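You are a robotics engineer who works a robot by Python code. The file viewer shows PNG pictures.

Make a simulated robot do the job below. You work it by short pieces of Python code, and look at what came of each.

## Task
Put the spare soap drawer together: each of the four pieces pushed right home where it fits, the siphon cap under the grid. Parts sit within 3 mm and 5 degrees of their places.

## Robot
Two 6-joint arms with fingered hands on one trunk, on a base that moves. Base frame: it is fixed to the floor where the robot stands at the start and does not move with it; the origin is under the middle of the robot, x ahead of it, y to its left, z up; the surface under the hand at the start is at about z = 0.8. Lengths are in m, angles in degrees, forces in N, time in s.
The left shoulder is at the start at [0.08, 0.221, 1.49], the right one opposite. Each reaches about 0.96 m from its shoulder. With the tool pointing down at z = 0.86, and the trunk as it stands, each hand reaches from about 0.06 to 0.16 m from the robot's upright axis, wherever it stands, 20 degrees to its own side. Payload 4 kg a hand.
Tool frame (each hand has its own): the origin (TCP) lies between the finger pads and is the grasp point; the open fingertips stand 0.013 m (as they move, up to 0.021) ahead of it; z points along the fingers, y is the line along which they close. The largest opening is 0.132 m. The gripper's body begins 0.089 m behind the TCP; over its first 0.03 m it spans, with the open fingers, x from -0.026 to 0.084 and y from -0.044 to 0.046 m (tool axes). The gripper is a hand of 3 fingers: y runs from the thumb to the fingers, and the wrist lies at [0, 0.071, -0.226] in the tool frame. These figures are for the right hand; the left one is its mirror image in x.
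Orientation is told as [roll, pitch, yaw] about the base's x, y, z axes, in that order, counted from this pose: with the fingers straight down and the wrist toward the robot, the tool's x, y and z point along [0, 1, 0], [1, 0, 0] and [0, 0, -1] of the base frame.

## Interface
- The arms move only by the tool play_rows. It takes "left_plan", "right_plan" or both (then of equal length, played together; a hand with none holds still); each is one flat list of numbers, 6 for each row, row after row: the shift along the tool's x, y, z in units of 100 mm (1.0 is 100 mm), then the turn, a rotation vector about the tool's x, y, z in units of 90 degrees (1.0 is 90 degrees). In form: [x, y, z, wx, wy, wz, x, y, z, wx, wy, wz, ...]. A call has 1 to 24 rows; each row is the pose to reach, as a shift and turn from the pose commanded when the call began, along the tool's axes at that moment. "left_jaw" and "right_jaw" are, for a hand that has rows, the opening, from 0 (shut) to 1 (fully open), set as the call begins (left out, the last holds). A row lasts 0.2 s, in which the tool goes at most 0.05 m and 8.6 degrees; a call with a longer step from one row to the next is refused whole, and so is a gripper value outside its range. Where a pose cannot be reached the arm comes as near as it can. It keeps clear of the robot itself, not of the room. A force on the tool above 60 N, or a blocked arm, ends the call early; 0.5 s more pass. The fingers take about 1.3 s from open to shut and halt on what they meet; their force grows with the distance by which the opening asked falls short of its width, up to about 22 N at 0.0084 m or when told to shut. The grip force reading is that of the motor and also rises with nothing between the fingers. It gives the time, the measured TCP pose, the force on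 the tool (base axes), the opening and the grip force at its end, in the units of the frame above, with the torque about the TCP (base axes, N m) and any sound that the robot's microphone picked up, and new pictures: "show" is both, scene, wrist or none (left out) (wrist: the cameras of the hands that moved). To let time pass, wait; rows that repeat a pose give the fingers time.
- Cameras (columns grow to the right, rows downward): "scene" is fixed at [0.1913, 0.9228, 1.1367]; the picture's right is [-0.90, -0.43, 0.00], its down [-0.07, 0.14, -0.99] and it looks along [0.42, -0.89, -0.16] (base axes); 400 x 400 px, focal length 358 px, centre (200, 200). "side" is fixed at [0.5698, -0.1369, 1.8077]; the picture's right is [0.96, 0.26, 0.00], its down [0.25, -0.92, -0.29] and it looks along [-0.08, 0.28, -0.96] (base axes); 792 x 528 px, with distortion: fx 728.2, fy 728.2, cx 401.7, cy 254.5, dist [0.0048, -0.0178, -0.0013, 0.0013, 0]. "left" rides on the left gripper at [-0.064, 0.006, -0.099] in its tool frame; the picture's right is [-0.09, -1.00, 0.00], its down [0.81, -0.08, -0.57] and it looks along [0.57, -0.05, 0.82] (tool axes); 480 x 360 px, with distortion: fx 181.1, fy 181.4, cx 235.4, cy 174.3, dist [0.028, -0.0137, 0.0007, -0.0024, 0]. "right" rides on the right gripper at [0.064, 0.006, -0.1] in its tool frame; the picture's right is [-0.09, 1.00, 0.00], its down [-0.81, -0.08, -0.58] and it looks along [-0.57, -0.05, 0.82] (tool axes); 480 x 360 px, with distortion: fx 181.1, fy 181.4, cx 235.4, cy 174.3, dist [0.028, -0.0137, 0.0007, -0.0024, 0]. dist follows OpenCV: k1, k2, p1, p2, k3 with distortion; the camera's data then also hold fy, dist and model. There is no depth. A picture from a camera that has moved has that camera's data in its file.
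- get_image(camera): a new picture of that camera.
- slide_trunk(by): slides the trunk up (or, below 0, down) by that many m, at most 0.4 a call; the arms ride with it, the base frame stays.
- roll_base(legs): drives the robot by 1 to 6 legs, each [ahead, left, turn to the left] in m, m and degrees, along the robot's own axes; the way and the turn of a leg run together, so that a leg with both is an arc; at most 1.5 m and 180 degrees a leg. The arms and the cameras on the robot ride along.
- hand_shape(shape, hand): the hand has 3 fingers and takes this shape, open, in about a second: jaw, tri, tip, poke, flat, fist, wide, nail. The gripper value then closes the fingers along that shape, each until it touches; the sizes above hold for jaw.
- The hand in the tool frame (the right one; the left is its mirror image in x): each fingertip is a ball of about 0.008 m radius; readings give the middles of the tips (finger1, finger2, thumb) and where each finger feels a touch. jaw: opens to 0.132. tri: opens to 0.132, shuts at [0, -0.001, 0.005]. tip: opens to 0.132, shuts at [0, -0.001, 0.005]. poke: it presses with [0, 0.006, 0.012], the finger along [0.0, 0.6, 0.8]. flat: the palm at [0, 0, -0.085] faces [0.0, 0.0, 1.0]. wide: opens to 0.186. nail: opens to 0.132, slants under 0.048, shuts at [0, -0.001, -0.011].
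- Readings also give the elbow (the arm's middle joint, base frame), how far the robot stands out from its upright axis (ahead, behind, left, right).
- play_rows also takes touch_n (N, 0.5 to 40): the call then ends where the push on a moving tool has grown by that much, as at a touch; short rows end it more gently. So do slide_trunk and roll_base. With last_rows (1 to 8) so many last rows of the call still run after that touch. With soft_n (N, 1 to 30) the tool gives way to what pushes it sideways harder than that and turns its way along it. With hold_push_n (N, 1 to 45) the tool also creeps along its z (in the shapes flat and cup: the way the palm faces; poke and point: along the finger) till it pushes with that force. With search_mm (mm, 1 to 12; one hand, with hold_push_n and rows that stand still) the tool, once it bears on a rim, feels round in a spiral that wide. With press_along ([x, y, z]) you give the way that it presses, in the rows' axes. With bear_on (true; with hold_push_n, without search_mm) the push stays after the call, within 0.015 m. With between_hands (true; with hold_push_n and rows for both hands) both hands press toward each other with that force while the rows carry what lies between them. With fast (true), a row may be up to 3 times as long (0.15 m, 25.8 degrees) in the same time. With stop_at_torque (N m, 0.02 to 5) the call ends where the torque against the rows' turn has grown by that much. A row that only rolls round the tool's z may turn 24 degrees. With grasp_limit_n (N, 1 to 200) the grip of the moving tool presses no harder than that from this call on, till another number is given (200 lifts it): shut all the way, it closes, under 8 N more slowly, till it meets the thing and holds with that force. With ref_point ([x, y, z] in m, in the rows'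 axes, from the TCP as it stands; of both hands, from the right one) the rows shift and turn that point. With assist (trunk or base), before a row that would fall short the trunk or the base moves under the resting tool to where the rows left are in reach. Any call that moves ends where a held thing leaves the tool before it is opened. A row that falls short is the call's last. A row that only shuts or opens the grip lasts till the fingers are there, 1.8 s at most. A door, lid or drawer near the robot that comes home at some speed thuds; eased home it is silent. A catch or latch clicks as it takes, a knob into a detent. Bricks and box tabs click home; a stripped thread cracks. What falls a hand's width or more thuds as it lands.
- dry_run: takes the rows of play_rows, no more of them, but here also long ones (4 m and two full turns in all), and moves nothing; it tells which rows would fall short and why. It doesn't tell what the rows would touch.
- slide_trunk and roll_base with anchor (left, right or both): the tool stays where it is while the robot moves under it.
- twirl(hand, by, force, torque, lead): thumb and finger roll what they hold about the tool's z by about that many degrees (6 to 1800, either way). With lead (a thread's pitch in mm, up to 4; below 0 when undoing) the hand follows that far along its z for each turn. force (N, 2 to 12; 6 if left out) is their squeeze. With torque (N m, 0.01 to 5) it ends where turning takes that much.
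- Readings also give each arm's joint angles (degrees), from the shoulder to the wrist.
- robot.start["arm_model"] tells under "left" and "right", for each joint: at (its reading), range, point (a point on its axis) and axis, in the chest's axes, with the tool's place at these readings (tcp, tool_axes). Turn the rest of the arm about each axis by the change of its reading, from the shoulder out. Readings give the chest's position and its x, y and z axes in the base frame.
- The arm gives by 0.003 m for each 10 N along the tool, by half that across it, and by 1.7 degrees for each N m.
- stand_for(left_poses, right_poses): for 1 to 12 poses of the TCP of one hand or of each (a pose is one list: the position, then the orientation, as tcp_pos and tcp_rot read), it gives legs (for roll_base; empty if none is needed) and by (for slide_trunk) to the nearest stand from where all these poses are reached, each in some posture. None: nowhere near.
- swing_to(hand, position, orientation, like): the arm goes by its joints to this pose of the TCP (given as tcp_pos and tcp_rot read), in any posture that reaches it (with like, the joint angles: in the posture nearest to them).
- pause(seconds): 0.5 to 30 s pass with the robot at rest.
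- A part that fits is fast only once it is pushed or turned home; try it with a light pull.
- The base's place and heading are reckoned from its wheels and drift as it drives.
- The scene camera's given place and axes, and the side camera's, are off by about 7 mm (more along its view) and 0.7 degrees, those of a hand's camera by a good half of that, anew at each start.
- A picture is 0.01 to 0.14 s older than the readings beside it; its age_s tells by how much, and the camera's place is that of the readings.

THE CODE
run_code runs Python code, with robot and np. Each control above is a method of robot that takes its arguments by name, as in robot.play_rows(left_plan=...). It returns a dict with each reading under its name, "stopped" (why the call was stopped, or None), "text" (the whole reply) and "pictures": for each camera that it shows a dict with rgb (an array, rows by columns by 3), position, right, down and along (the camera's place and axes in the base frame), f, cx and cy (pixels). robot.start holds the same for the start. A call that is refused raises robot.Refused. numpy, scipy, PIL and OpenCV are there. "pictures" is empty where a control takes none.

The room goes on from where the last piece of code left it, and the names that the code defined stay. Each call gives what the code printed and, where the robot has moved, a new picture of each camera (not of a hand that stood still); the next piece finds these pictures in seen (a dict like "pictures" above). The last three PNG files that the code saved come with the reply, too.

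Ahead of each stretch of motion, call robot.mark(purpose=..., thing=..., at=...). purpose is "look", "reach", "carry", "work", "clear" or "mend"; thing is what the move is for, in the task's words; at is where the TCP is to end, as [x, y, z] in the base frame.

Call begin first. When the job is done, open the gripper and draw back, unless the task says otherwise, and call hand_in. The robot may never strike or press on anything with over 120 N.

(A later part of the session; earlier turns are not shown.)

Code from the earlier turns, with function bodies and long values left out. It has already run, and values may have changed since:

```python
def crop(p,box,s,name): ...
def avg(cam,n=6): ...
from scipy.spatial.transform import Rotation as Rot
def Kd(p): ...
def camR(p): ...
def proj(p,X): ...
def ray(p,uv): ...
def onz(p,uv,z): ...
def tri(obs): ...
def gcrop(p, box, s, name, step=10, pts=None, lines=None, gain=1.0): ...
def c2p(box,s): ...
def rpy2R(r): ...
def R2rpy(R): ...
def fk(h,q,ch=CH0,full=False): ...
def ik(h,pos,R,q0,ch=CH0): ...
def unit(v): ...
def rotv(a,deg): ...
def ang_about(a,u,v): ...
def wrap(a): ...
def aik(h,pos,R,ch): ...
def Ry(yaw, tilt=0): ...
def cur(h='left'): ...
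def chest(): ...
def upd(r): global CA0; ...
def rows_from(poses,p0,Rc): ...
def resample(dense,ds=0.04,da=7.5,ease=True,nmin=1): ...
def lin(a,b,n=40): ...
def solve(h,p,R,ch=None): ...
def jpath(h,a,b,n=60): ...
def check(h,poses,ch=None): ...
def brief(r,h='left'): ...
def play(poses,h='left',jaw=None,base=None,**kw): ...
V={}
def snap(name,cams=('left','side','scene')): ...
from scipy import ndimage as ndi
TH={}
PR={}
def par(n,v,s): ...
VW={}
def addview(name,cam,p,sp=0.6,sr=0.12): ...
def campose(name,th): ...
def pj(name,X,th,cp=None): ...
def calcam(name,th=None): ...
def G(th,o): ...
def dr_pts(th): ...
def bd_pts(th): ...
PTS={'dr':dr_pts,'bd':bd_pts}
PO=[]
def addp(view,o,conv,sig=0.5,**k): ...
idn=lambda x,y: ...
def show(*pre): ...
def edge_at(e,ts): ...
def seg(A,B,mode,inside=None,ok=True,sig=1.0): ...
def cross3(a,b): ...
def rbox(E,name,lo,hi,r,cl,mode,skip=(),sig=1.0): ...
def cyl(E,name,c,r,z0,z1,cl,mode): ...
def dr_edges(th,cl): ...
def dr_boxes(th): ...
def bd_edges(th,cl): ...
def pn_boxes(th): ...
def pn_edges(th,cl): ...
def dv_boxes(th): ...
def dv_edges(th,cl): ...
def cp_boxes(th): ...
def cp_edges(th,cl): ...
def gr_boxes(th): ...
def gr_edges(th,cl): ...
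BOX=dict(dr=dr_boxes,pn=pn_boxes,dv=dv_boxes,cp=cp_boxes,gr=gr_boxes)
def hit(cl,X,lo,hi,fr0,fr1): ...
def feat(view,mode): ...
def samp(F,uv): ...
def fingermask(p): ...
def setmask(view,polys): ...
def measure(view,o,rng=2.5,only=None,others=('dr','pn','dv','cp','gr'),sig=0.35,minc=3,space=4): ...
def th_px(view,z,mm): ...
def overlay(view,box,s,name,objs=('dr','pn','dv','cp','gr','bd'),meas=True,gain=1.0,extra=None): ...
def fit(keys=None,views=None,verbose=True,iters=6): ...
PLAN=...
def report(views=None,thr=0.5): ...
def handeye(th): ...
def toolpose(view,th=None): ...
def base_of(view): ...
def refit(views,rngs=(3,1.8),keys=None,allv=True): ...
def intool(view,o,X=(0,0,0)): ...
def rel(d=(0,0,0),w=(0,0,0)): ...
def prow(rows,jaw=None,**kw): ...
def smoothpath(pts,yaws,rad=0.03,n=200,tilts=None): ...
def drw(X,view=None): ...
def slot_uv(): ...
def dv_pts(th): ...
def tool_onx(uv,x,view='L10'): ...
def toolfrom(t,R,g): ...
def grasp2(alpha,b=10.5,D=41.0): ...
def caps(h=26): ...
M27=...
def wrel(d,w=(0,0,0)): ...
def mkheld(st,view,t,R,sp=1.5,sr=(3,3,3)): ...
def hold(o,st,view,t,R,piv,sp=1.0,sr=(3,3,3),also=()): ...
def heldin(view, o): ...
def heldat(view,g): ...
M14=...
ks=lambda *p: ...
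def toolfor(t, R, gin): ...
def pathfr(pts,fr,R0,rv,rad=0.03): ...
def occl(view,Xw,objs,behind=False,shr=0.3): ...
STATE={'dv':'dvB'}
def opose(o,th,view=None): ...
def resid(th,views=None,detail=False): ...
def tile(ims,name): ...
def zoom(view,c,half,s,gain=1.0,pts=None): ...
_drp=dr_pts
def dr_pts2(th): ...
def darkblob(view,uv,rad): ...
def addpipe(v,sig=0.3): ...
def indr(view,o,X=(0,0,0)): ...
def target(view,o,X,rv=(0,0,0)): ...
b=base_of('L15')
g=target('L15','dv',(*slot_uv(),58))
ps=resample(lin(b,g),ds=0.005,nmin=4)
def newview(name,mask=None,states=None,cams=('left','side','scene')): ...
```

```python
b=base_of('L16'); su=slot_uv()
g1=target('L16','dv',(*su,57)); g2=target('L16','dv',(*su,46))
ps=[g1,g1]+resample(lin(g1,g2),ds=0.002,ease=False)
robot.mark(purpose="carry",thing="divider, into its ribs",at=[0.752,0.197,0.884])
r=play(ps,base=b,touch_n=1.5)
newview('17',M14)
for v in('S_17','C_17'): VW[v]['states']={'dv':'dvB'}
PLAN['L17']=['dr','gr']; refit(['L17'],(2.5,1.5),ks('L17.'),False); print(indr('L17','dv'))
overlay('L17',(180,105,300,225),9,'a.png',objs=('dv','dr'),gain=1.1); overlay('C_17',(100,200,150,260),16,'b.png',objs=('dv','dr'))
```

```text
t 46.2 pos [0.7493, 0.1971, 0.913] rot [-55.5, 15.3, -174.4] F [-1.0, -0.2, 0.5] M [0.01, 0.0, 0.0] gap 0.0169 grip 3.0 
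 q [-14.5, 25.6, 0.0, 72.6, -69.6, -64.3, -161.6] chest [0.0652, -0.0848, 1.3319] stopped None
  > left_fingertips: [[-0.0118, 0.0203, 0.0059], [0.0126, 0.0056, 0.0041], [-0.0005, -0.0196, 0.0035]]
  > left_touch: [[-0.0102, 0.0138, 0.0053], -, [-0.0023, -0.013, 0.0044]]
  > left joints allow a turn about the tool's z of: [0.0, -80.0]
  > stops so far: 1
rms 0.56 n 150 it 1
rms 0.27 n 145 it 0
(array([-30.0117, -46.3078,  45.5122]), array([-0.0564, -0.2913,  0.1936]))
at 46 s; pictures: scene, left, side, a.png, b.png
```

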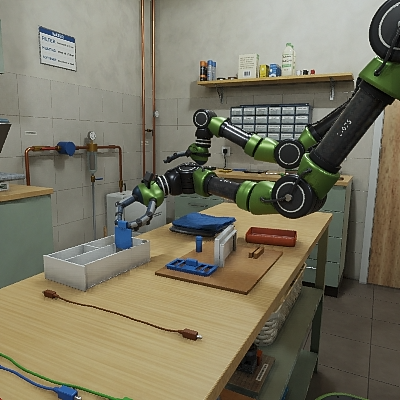

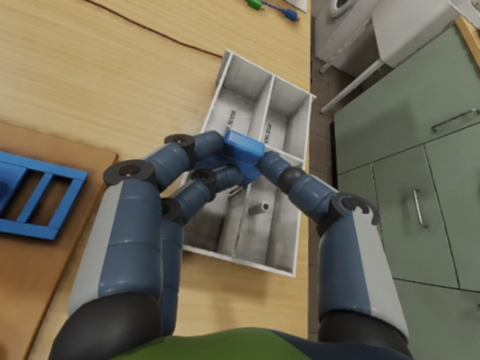

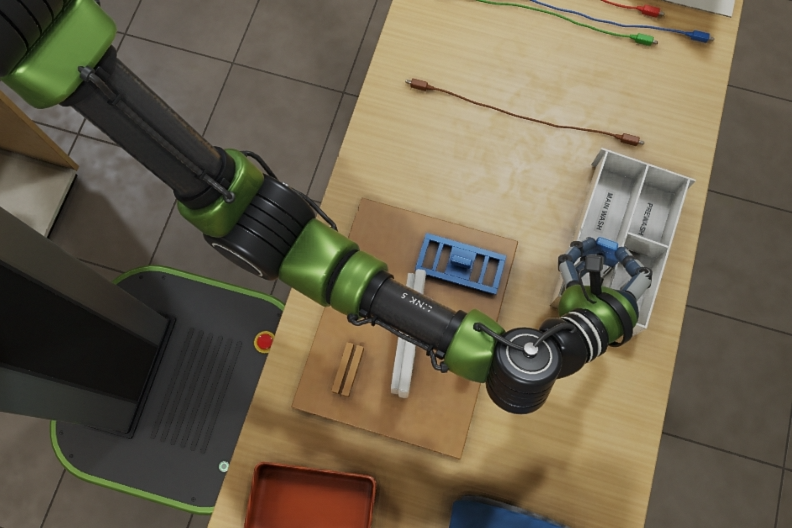

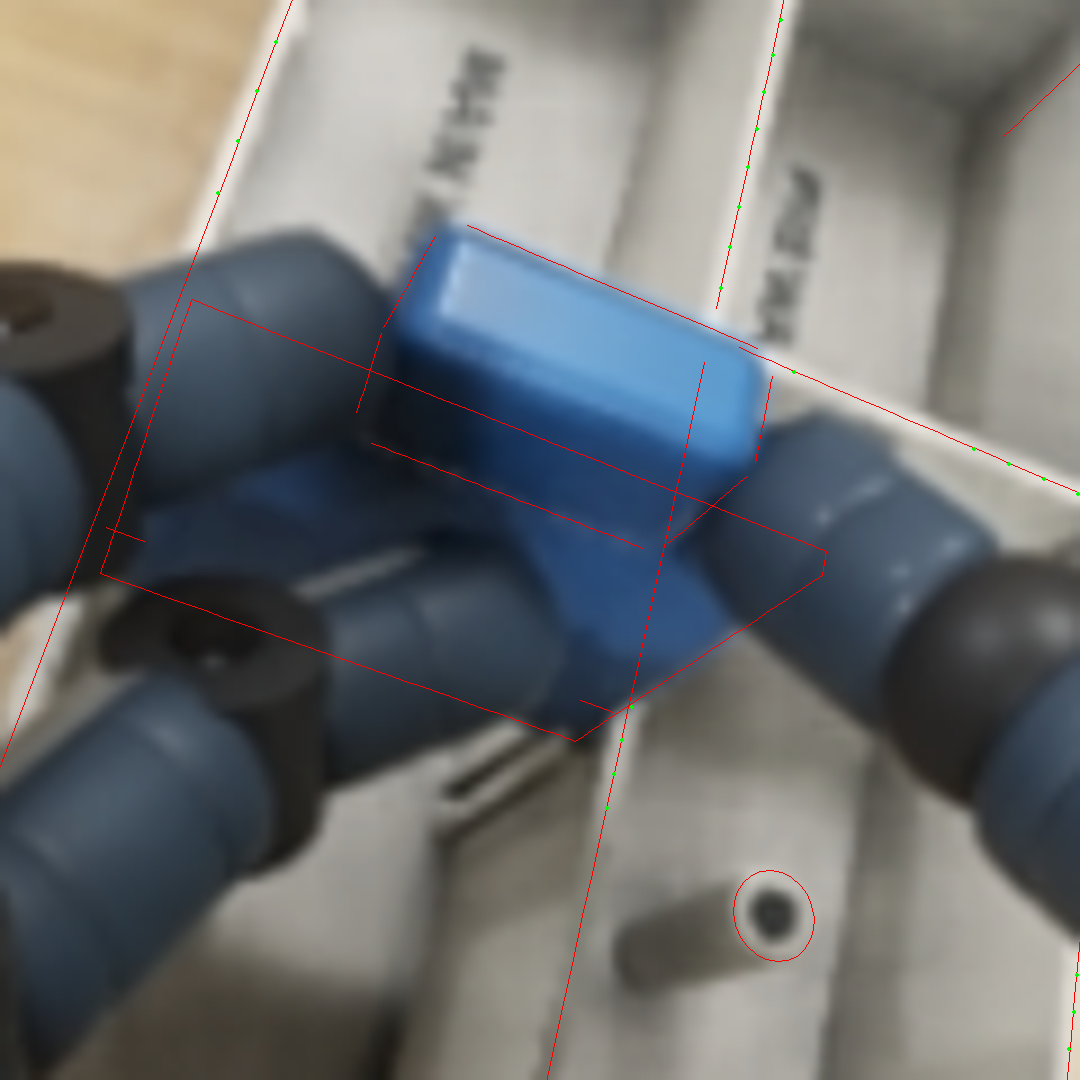

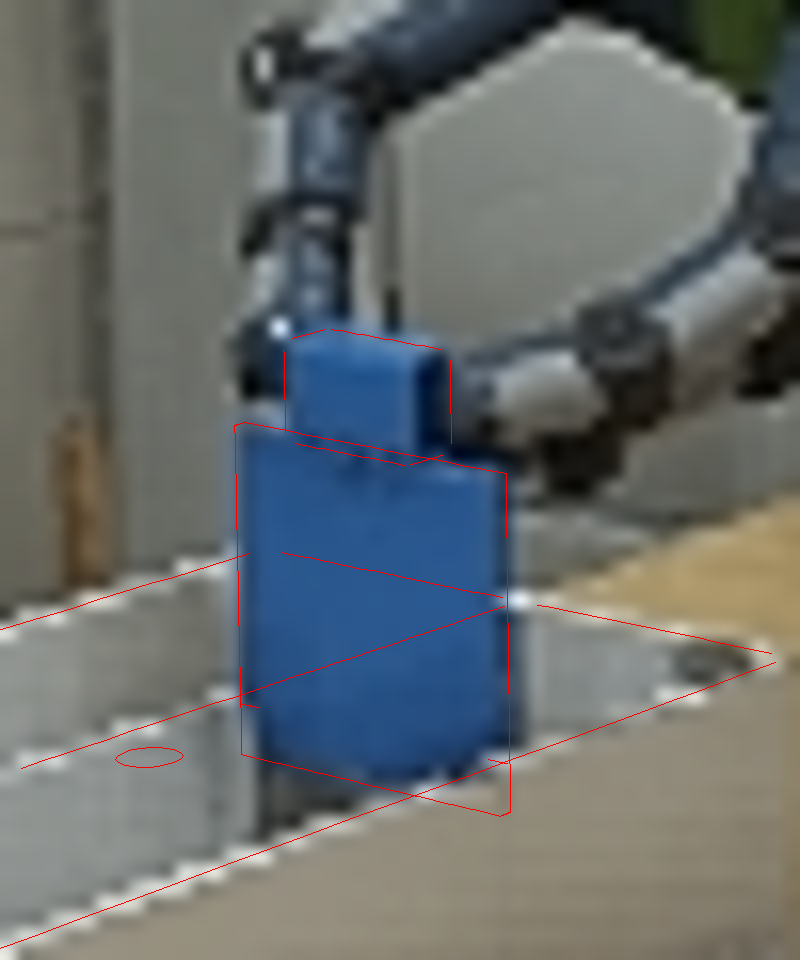

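```python
print(tool_onx((204,176),2,'L17'),tool_onx((166,208),2,'L17'))
def boxdist(X,lo,hi): return np.linalg.norm(np.maximum(0,np.maximum(np.array(lo)-X,X-np.array(hi))),axis=1)
def fcaps(y1,y2,yt):
    out=[]
    for x,h in((-12,y1),(12,y2)):
        d=np.array([x,np.interp(h,[6,29,74],[27,43,80]),np.interp(h,[6,29],[-11,-17])]); m_=np.array([x,np.interp(h,[6,29,74],[42,51,70]),-49.])
        out+=[(np.array([x,h,5.]),d,9.5),(d,m_,11.5),(m_,np.array([x,35,-95.]),13)]
    d=np.array([0,-np.interp(yt,[6,31,75],[22,40,80]),-13.]); m_=np.array([0,-np.interp(yt,[6,31,75],[44,54,70]),-45.])
    out+=[(np.array([0,-yt,4.]),d,9),(d,m_,11.5),(m_,np.array([0,-35,-95.]),13)]
    return out
def clear(pose,cs,o='dr',view='L17'):
    t,R=opose(o,TH,view); res=[]
    for A,B,rr in cs:
        X=(pose[0]*1000+(A+(B-A)*np.linspace(0,1,20)[:,None])@pose[1].T-t)@R
        res.append(min(boxdist(X,lo,hi).min() for lo,hi in BOX[o](TH))-rr)
    return np.array(res).round(1)
for h in(20,14,10,6,2.5):
    g=target('L17','dv',(*su,h)); print(h,clear(g,fcaps(20,6,20)),clear(g,fcaps(26,26,26)))
```

```text
[  2.      22.2754 -12.904 ] [  2.      36.1654 -40.2414]
20 [22.1 26.  42.2 11.   9.  22.5 24.1 33.  55.8] [19.7 26.6 42.3  3.9  6.4 21.7 24.7 34.3 57. ]
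14 [16.4 20.1 36.4  5.8  3.8 16.5 18.3 27.  50. ] [13.8 20.8 36.6 -1.3  0.4 16.  18.7 28.4 51.3]
10 [12.6 16.2 32.7  2.7  0.7 12.5 14.6 23.  46.2] [ 9.8 17.  32.9 -4.8 -3.5 12.3 14.8 24.4 47.5]
6 [ 8.8 12.2 28.9  0.4 -1.8  8.5 10.9 19.  42.4] [ 5.8 13.2 29.2 -8.3 -7.4  8.6 10.8 20.5 43.8]
2.5 [ 5.6  8.9 25.7 -0.7 -4.1  5.   7.7 15.5 39.1] [ 2.3 10.  26.  -9.5 -9.8  5.6  7.3 17.  40.5]
at 46 s; pictures: none, as the robot has not moved
```

```python
b=base_of('L17'); g=target('L17','dv',(*su,18.5))
ps=resample(lin(b,g),ds=0.004)
r=play(ps,base=b,touch_n=2.0)
newview('18',M14)
for v in('S_18','C_18'): VW[v]['states']={'dv':'dvB'}
PLAN['L18']=['dr']; refit(['L18'],(2.5,1.5),ks('L18.'),False); print(indr('L18','dv'))
overlay('L18',(160,85,340,265),6,'a.png',objs=('dv','dr'),gain=1.1); overlay('C_18',(100,210,150,270),16,'b.png',objs=('dv','dr'))
```

```text
t 48.2 pos [0.7503, 0.1962, 0.8883] rot [-55.9, 14.9, -175.0] F [0.1, 0.0, 0.3] M [-0.01, 0.0, 0.01] gap 0.0169 grip 2.9 
 q [-14.5, 25.4, 0.0, 68.3, -71.8, -62.4, -157.5] chest [0.0652, -0.0848, 1.3319] stopped None
  > left_fingertips: [[-0.0118, 0.0203, 0.0059], [0.0126, 0.0056, 0.0041], [-0.0005, -0.0196, 0.0035]]
  > left_touch: [[-0.0103, 0.0139, 0.006], -, [-0.002, -0.0129, 0.0036]]
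  > left joints allow a turn about the tool's z of: [10.0, -70.0]
  > stops so far: 1
rms 0.82 n 137 it 1
rms 0.28 n 130 it 1
(array([-30.3783, -45.6974,  20.2133]), array([ 0.3104,  0.1707, -0.2789]))
at 48 s; pictures: scene, left, side, a.png, b.png
```

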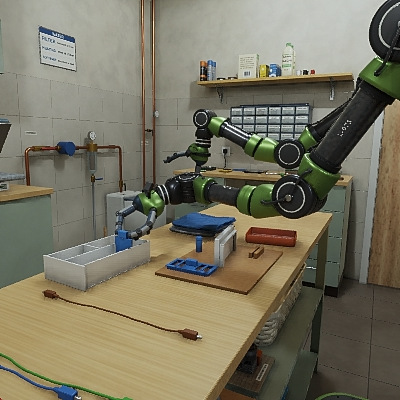

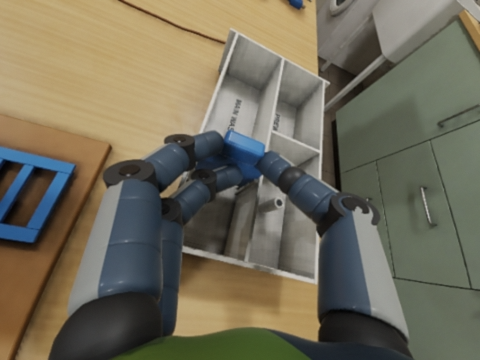

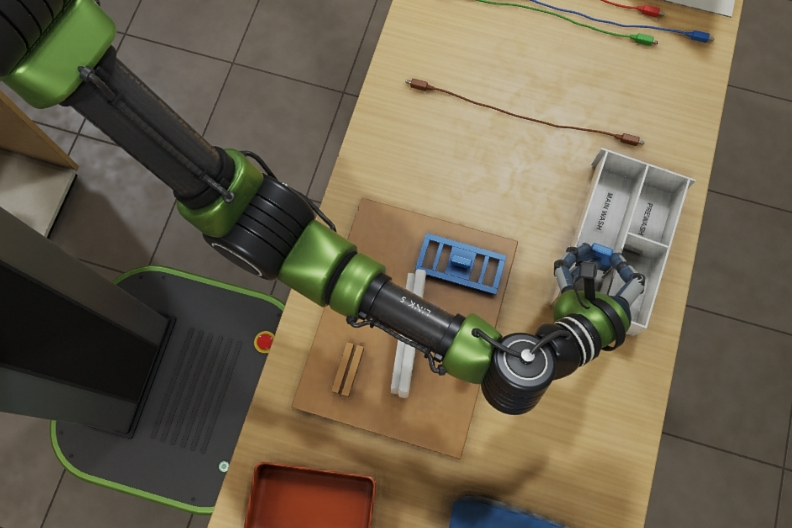

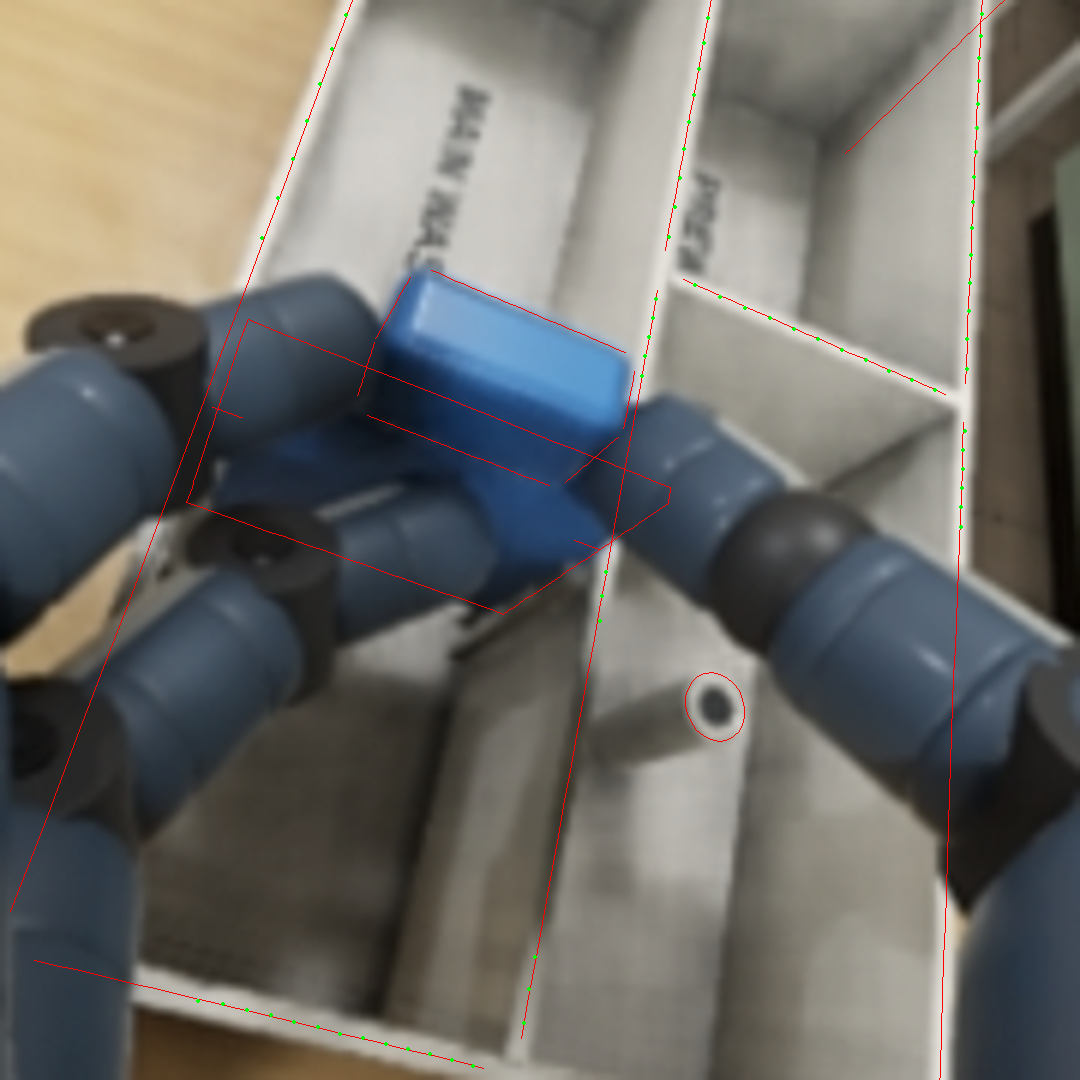

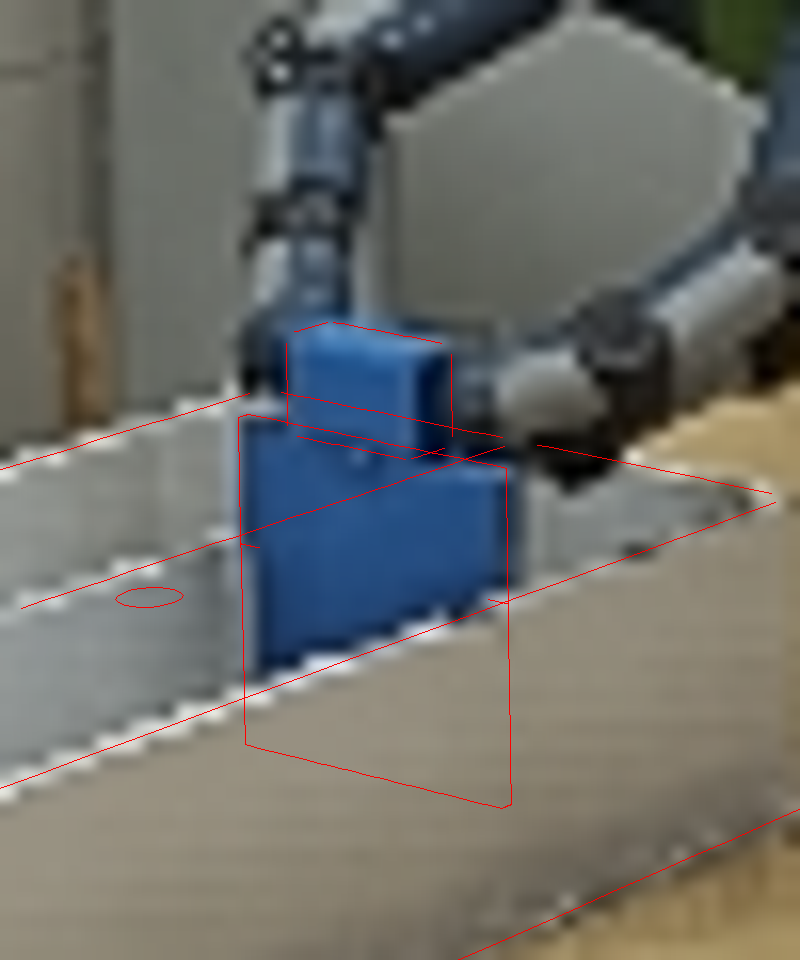

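```python
robot.mark(purpose="clear",thing="divider, let go in its ribs",at=[0.750,0.196,0.886])
r=prow([wrel((0,0,-1.5))]*4,jaw=0.245)
par('dv2.x',750.4,2); par('dv2.y',208.5,2); par('dv2.z',TH['z0']+3,10); par('dv2.a',TH['dr.a'],1); par('dv2.tx',0,1); par('dv2.ty',0,1)
STATE={'dv':'dv2'}
newview('19',M27); PLAN['L19']=['dr']; refit(['L19'],(2.5,1.5),ks('L19.'),False)
overlay('L19',(160,85,340,265),6,'a.png',objs=('dv','dr'),gain=1.1); overlay('C_19',(100,210,150,270),16,'b.png',objs=('dv','dr'))
```

```text
t 49.3 pos [0.7488, 0.1973, 0.885] rot [-55.9, 14.9, -174.9] F [-0.6, 0.6, -0.7] M [0.0, 0.01, 0.03] gap 0.0317 grip 0.1 
 q [-14.5, 25.4, 0.0, 68.1, -71.9, -62.3, -157.3] chest [0.0652, -0.0848, 1.3319] stopped None
  > left_mean force: [-0.07, -0.16, -0.35]
  > left_fingertips: [[-0.0116, 0.0241, 0.0051], [0.0123, 0.023, 0.0051], [0.0001, -0.0254, 0.0035]]
  > left joints allow a turn about the tool's z of: [10.0, -70.0]
  > stops so far: 1
rms 0.58 n 140 it 1
rms 0.32 n 146 it 1
at 49 s; pictures: scene, left, side, a.png, b.png
```

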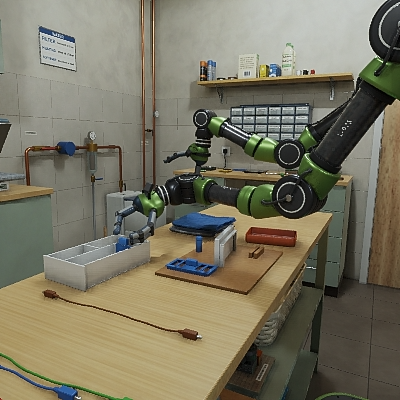

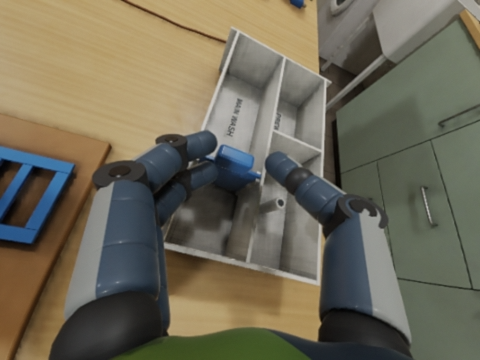

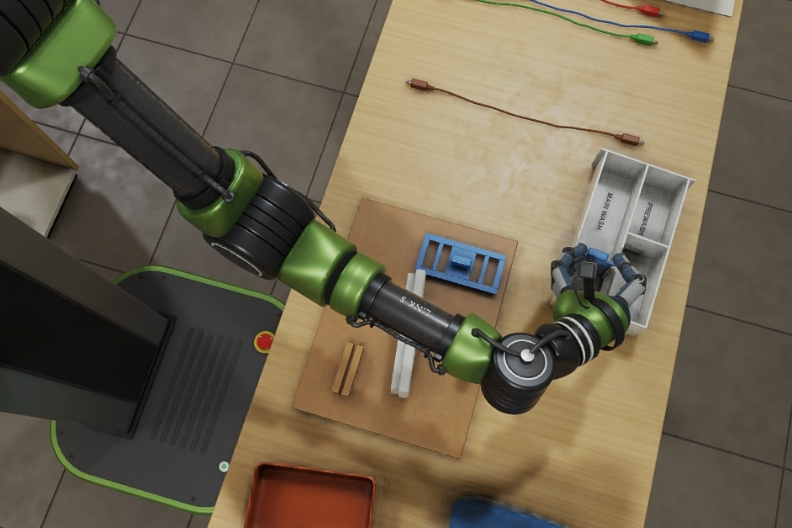

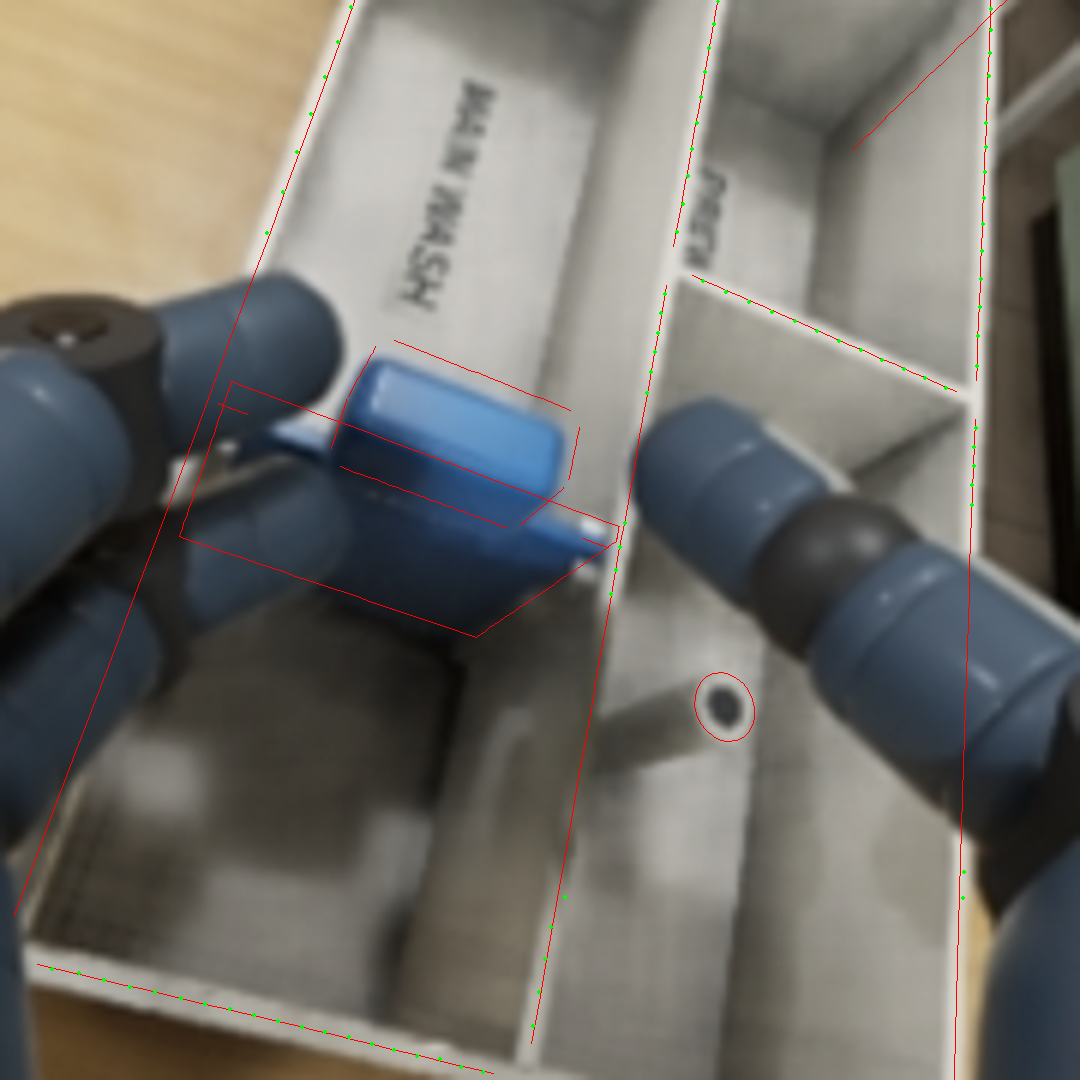

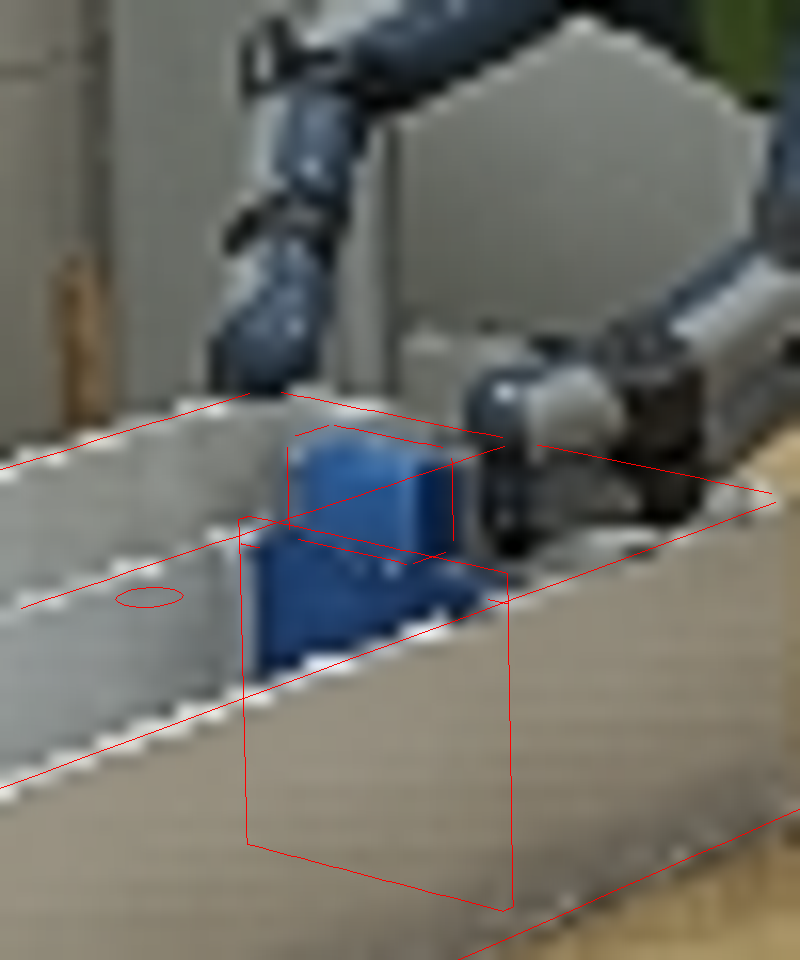

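```python
TH['dv2.z']=TH['z0']
setmask('C_19',[[(100,190),(150,190),(150,246),(128.5,246),(128.5,235),(100,235)]])
PLAN['L19']=['dr','dv']; PLAN['C_19']=['dv']
refit(['L19','C_19'],(3,1.5),ks('L19.','dv2.'),False); show('dv2'); print(indr('L19','dv'),indr('L19','dv',(0,0,TH['dv.Ht']))[0])
overlay('L19',(180,115,290,215),10,'a.png',objs=('dv','dr'),gain=1.1)
b=base_of('L19'); f2=np.array([12.3,23.3,5.1]); t,R=opose('dv',TH,'L19'); top=t+R@np.array([0,0,TH['dv.Ht']])
print('f2 now',b[0]*1000+b[1]@f2,'top',top)
pp=((top+[0,0,8]-b[1]@f2)/1000,b[1]); print(pp[0],clear(pp,fcaps(24,24,25),view='L19'),clear(pp,fcaps(24,24,25),'dv','L19'))
```

```text
rms 0.82 n 184 it 1
rms 0.41 n 173 it 1
dv2.x 748.43(0.57)  dv2.y 208.09(0.72)  dv2.z 804.70(0.77)  dv2.a -5.46(0.61)  dv2.tx 0.54(0.68)  dv2.ty 1.02(0.48)
(array([-32.1481, -46.3516,   0.7705]), array([0.5378, 1.0158, 0.0856])) [-30.8532 -47.036   73.7731]
f2 now [731.5578 192.7457 867.4874] top [749.6559 207.2854 877.704 ]
[0.7685 0.2116 0.9043] [40.7 42.  55.9 26.7 24.9 36.8 41.6 53.3 72.9] [18.4 24.1 49.  -1.4  9.6 41.9 34.  46.5 73. ]
at 49 s; pictures: a.png
```

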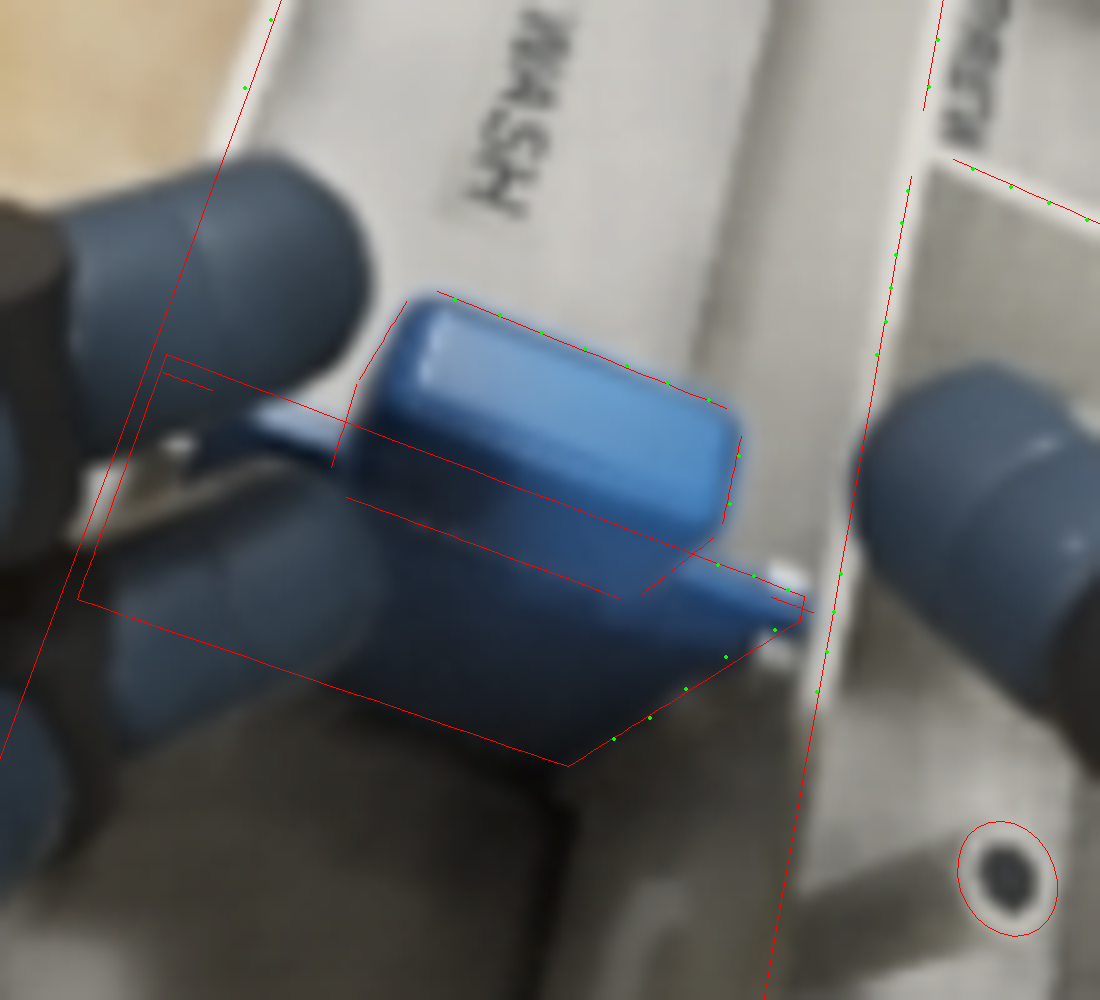

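```python
pp=((top+[0.5,0.3,8]-b[1]@f2)/1000,b[1])
def pathp(pts,R,rad): return [(p,R) for p,_ in smoothpath(pts,np.zeros(len(pts)),rad)]
ps=resample(pathp([b[0],b[0]+[0.002,0,0.026],pp[0]+[0,0,0.007],pp[0]+[0,0,0.003]],b[1],0.004),ds=0.008,ease=False)
ps+=resample(lin((pp[0]+[0,0,0.003],b[1]),(pp[0]-[0,0,0.016],b[1])),ds=0.0015,ease=False); print(len(ps))
robot.mark(purpose="work",thing="divider, press it home",at=[float(x) for x in pp[0]])
r=play(ps,base=b,touch_n=14)
newview('20',M27); PLAN['L20']=['dr']; refit(['L20'],(2.5,1.5),ks('L20.'),False)
tp,tR=toolpose('L20'); print('f2',tp+tR@(np.array(r['left_fingertips'][1])*1000))
overlay('L20',(160,85,340,265),6,'a.png',objs=('dv','dr'),gain=1.1); overlay('C_20',(100,210,150,270),16,'b.png',objs=('dv','dr'))
```

```text
20
t 53.6 pos [0.7705, 0.2124, 0.9028] rot [-55.9, 15.0, -175.1] F [1.3, 0.6, 4.8] M [0.03, 0.04, 0.0] gap 0.0324 grip 0.1 
 q [-12.5, 28.3, 0.0, 66.4, -70.8, -60.8, -159.5] chest [0.0654, -0.0849, 1.3318] stopped stopped in row 16 (left hand): the force on the tool changed by as much as was asked; the commanded pose now lies on the row's line, as far along as the tool got
  > left_fingertips: [[-0.0116, 0.0241, 0.0051], [0.013, 0.0237, 0.0049], [0.0001, -0.0254, 0.0035]]
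  > left_touch: [-, [0.016, 0.0236, 0.0138], -]
  > left joints allow a turn about the tool's z of: [10.0, -60.0]
  > stops so far: 1
  > stopped in row 16 (left hand): the force on the tool changed by as much as was asked; the commanded pose now lies on the row's line, as far along as the tool got
rms 0.55 n 165 it 1
rms 0.37 n 159 it 0
f2 [752.4817 207.1168 884.8028]
at 54 s; pictures: scene, left, side, a.png, b.png
```

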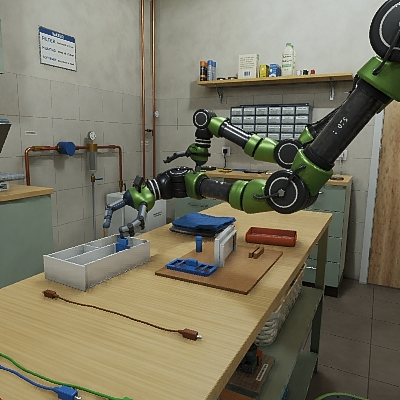

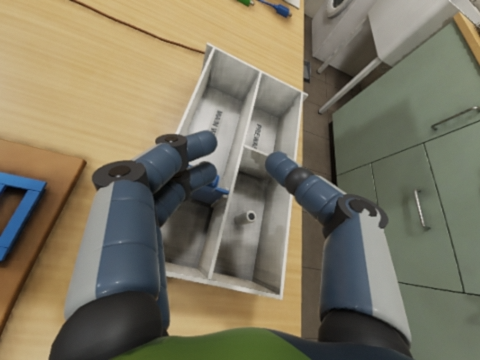

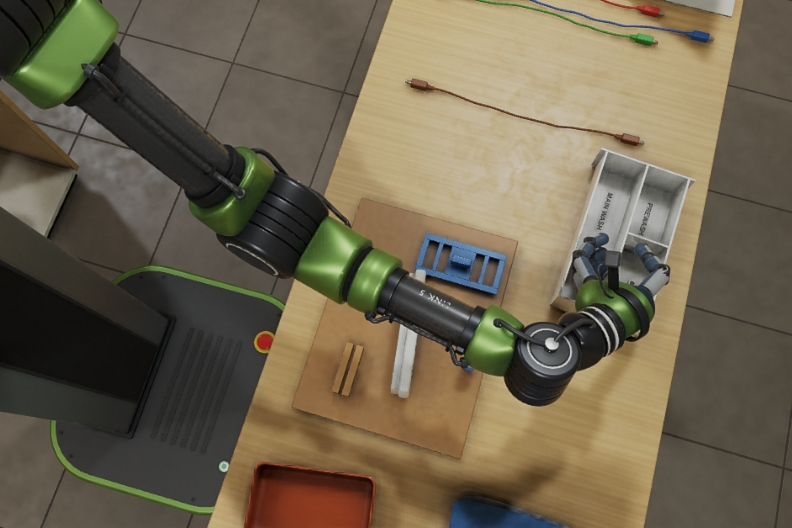

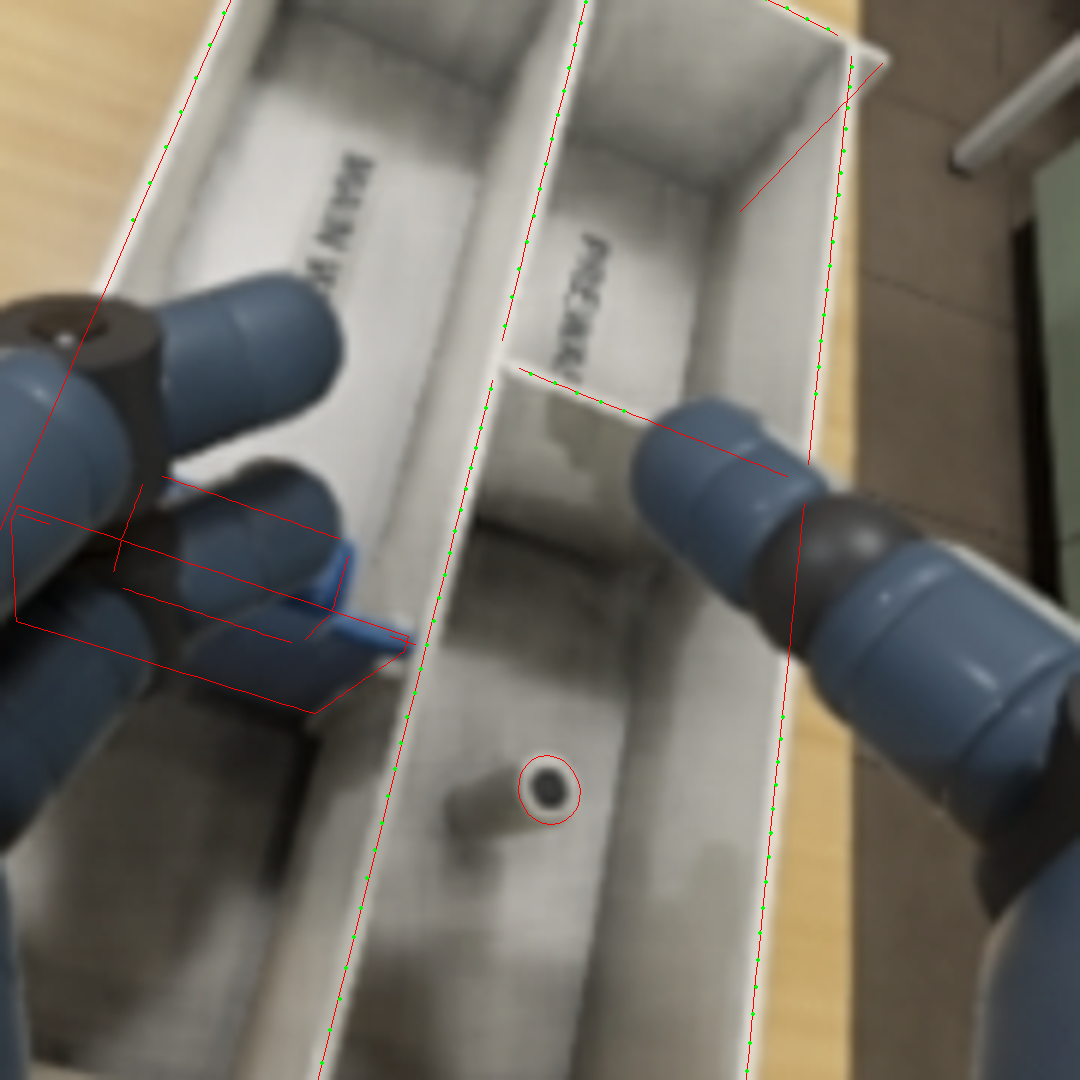

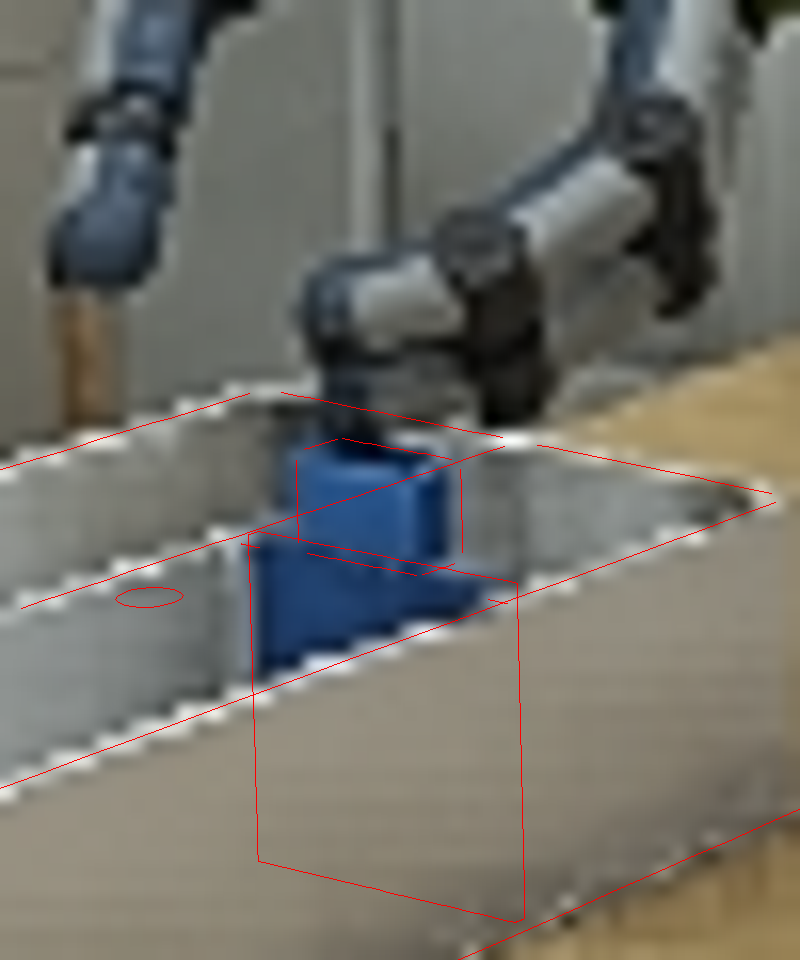

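```python
r=prow([wrel((0,0,-z)) for z in np.arange(1.2,14,1.2)],touch_n=20); print(r['text'][-400:])
newview('21',M27); PLAN['L21']=['dr']; refit(['L21'],(2.5,1.5),ks('L21.'),False)
tp,tR=toolpose('L21'); print('f2',tp+tR@(np.array(r['left_fingertips'][1])*1000))
tile([overlay(v,(108,228,140,260),12,None,objs=()) for v in('C_19','C_20','C_21')],'b.png')
```

```text
t 56.5 pos [0.7709, 0.2113, 0.9045] rot [-56.4, 14.9, -175.1] F [2.0, 0.7, 6.8] M [-0.01, 0.07, -0.02] gap 0.0326 grip 0.0 
 q [-12.5, 28.5, 0.0, 66.0, -71.2, -60.8, -159.5] chest [0.0655, -0.0851, 1.3317] stopped stopped in row 11 (left hand): the force on the tool changed by as much as was asked; the commanded pose now lies on the row's line, as far along as the tool got
  > left_fingertips: [[-0.0116, 0.0241, 0.0051], [0.0123, 0.026, 0.0054], [0.0001, -0.0254, 0.0035]]
  > left_touch: [-, [0.0158, 0.0254, 0.0142], -]
  > left joints allow a turn about the tool's z of: [10.0, -60.0]
  > stops so far: 1
  > stopped in row 11 (left hand): the force on the tool changed by as much as was asked; the commanded pose now lies on the row's line, as far along as the tool got
584, 0.256]
robot x, y, heading: [0.0606, -0.0833, 0.2]
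stands out: [0.874, 0.29, 0.317, 0.293]
chest position: [0.0655, -0.0851, 1.3317]
chest axes: [[1.0, 0.0017, -0.0036], [-0.0017, 1.0, 0.0005], [0.0036, -0.0005, 1.0]]
stops so far: 1
stopped in row 11 (left hand): the force on the tool changed by as much as was asked; the commanded pose now lies on the row's line, as far along as the tool got
rms 0.61 n 135 it 1
rms 0.44 n 157 it 1
f2 [751.237  207.5177 885.7487]
at 57 s; pictures: scene, side, b.png
```

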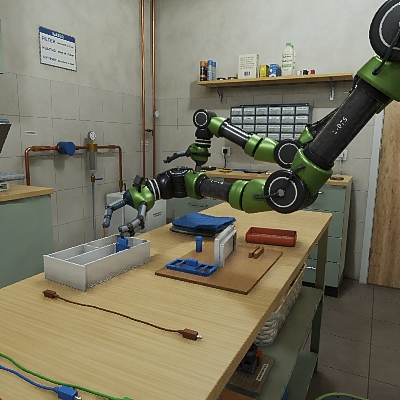

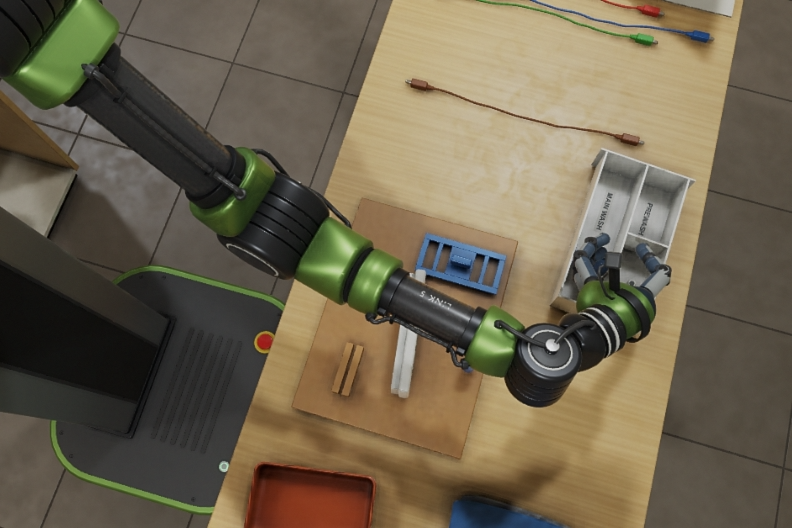

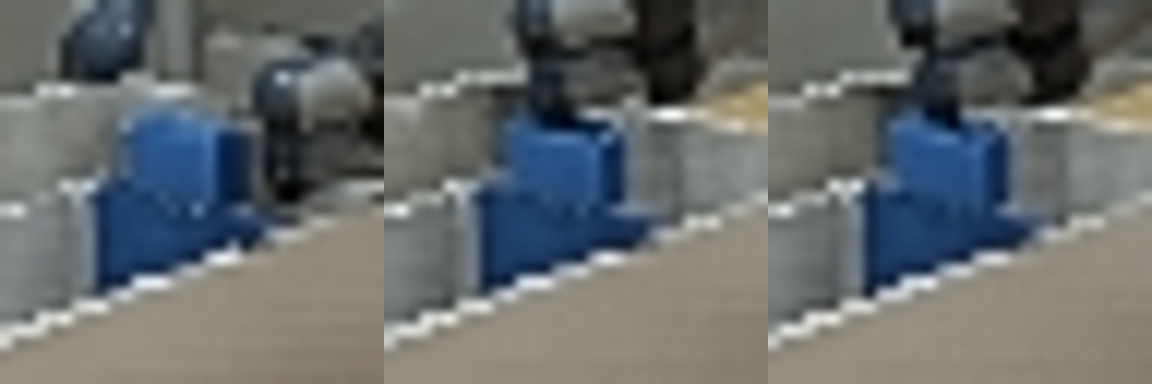

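```python
gcrop(VW['L6']['p'],(290,110,380,200),11,'a.png',step=5,gain=1.3)
gcrop(VW['L5']['p'],(275,100,335,165),15,'b.png',step=5,gain=1.3)
gcrop(VW['C']['p'],(208,220,243,272),19,'c.png',step=5,gain=1.0)
show('pn')
```

```text
pn.x 535.81(0.38)  pn.y 40.18(0.41)  pn.a -82.96(0.14)  pn.L 163.27(0.67)  pn.T 13.55(0.39)  pn.H 75.31(1.02)  pn.r 2.37(0.37)  pn.Lc 155.38(0.64)  pn.Tc 10.13(0.25)  pn.Hc 61.61(0.46)
at 57 s; pictures: a.png, b.png, c.png
```

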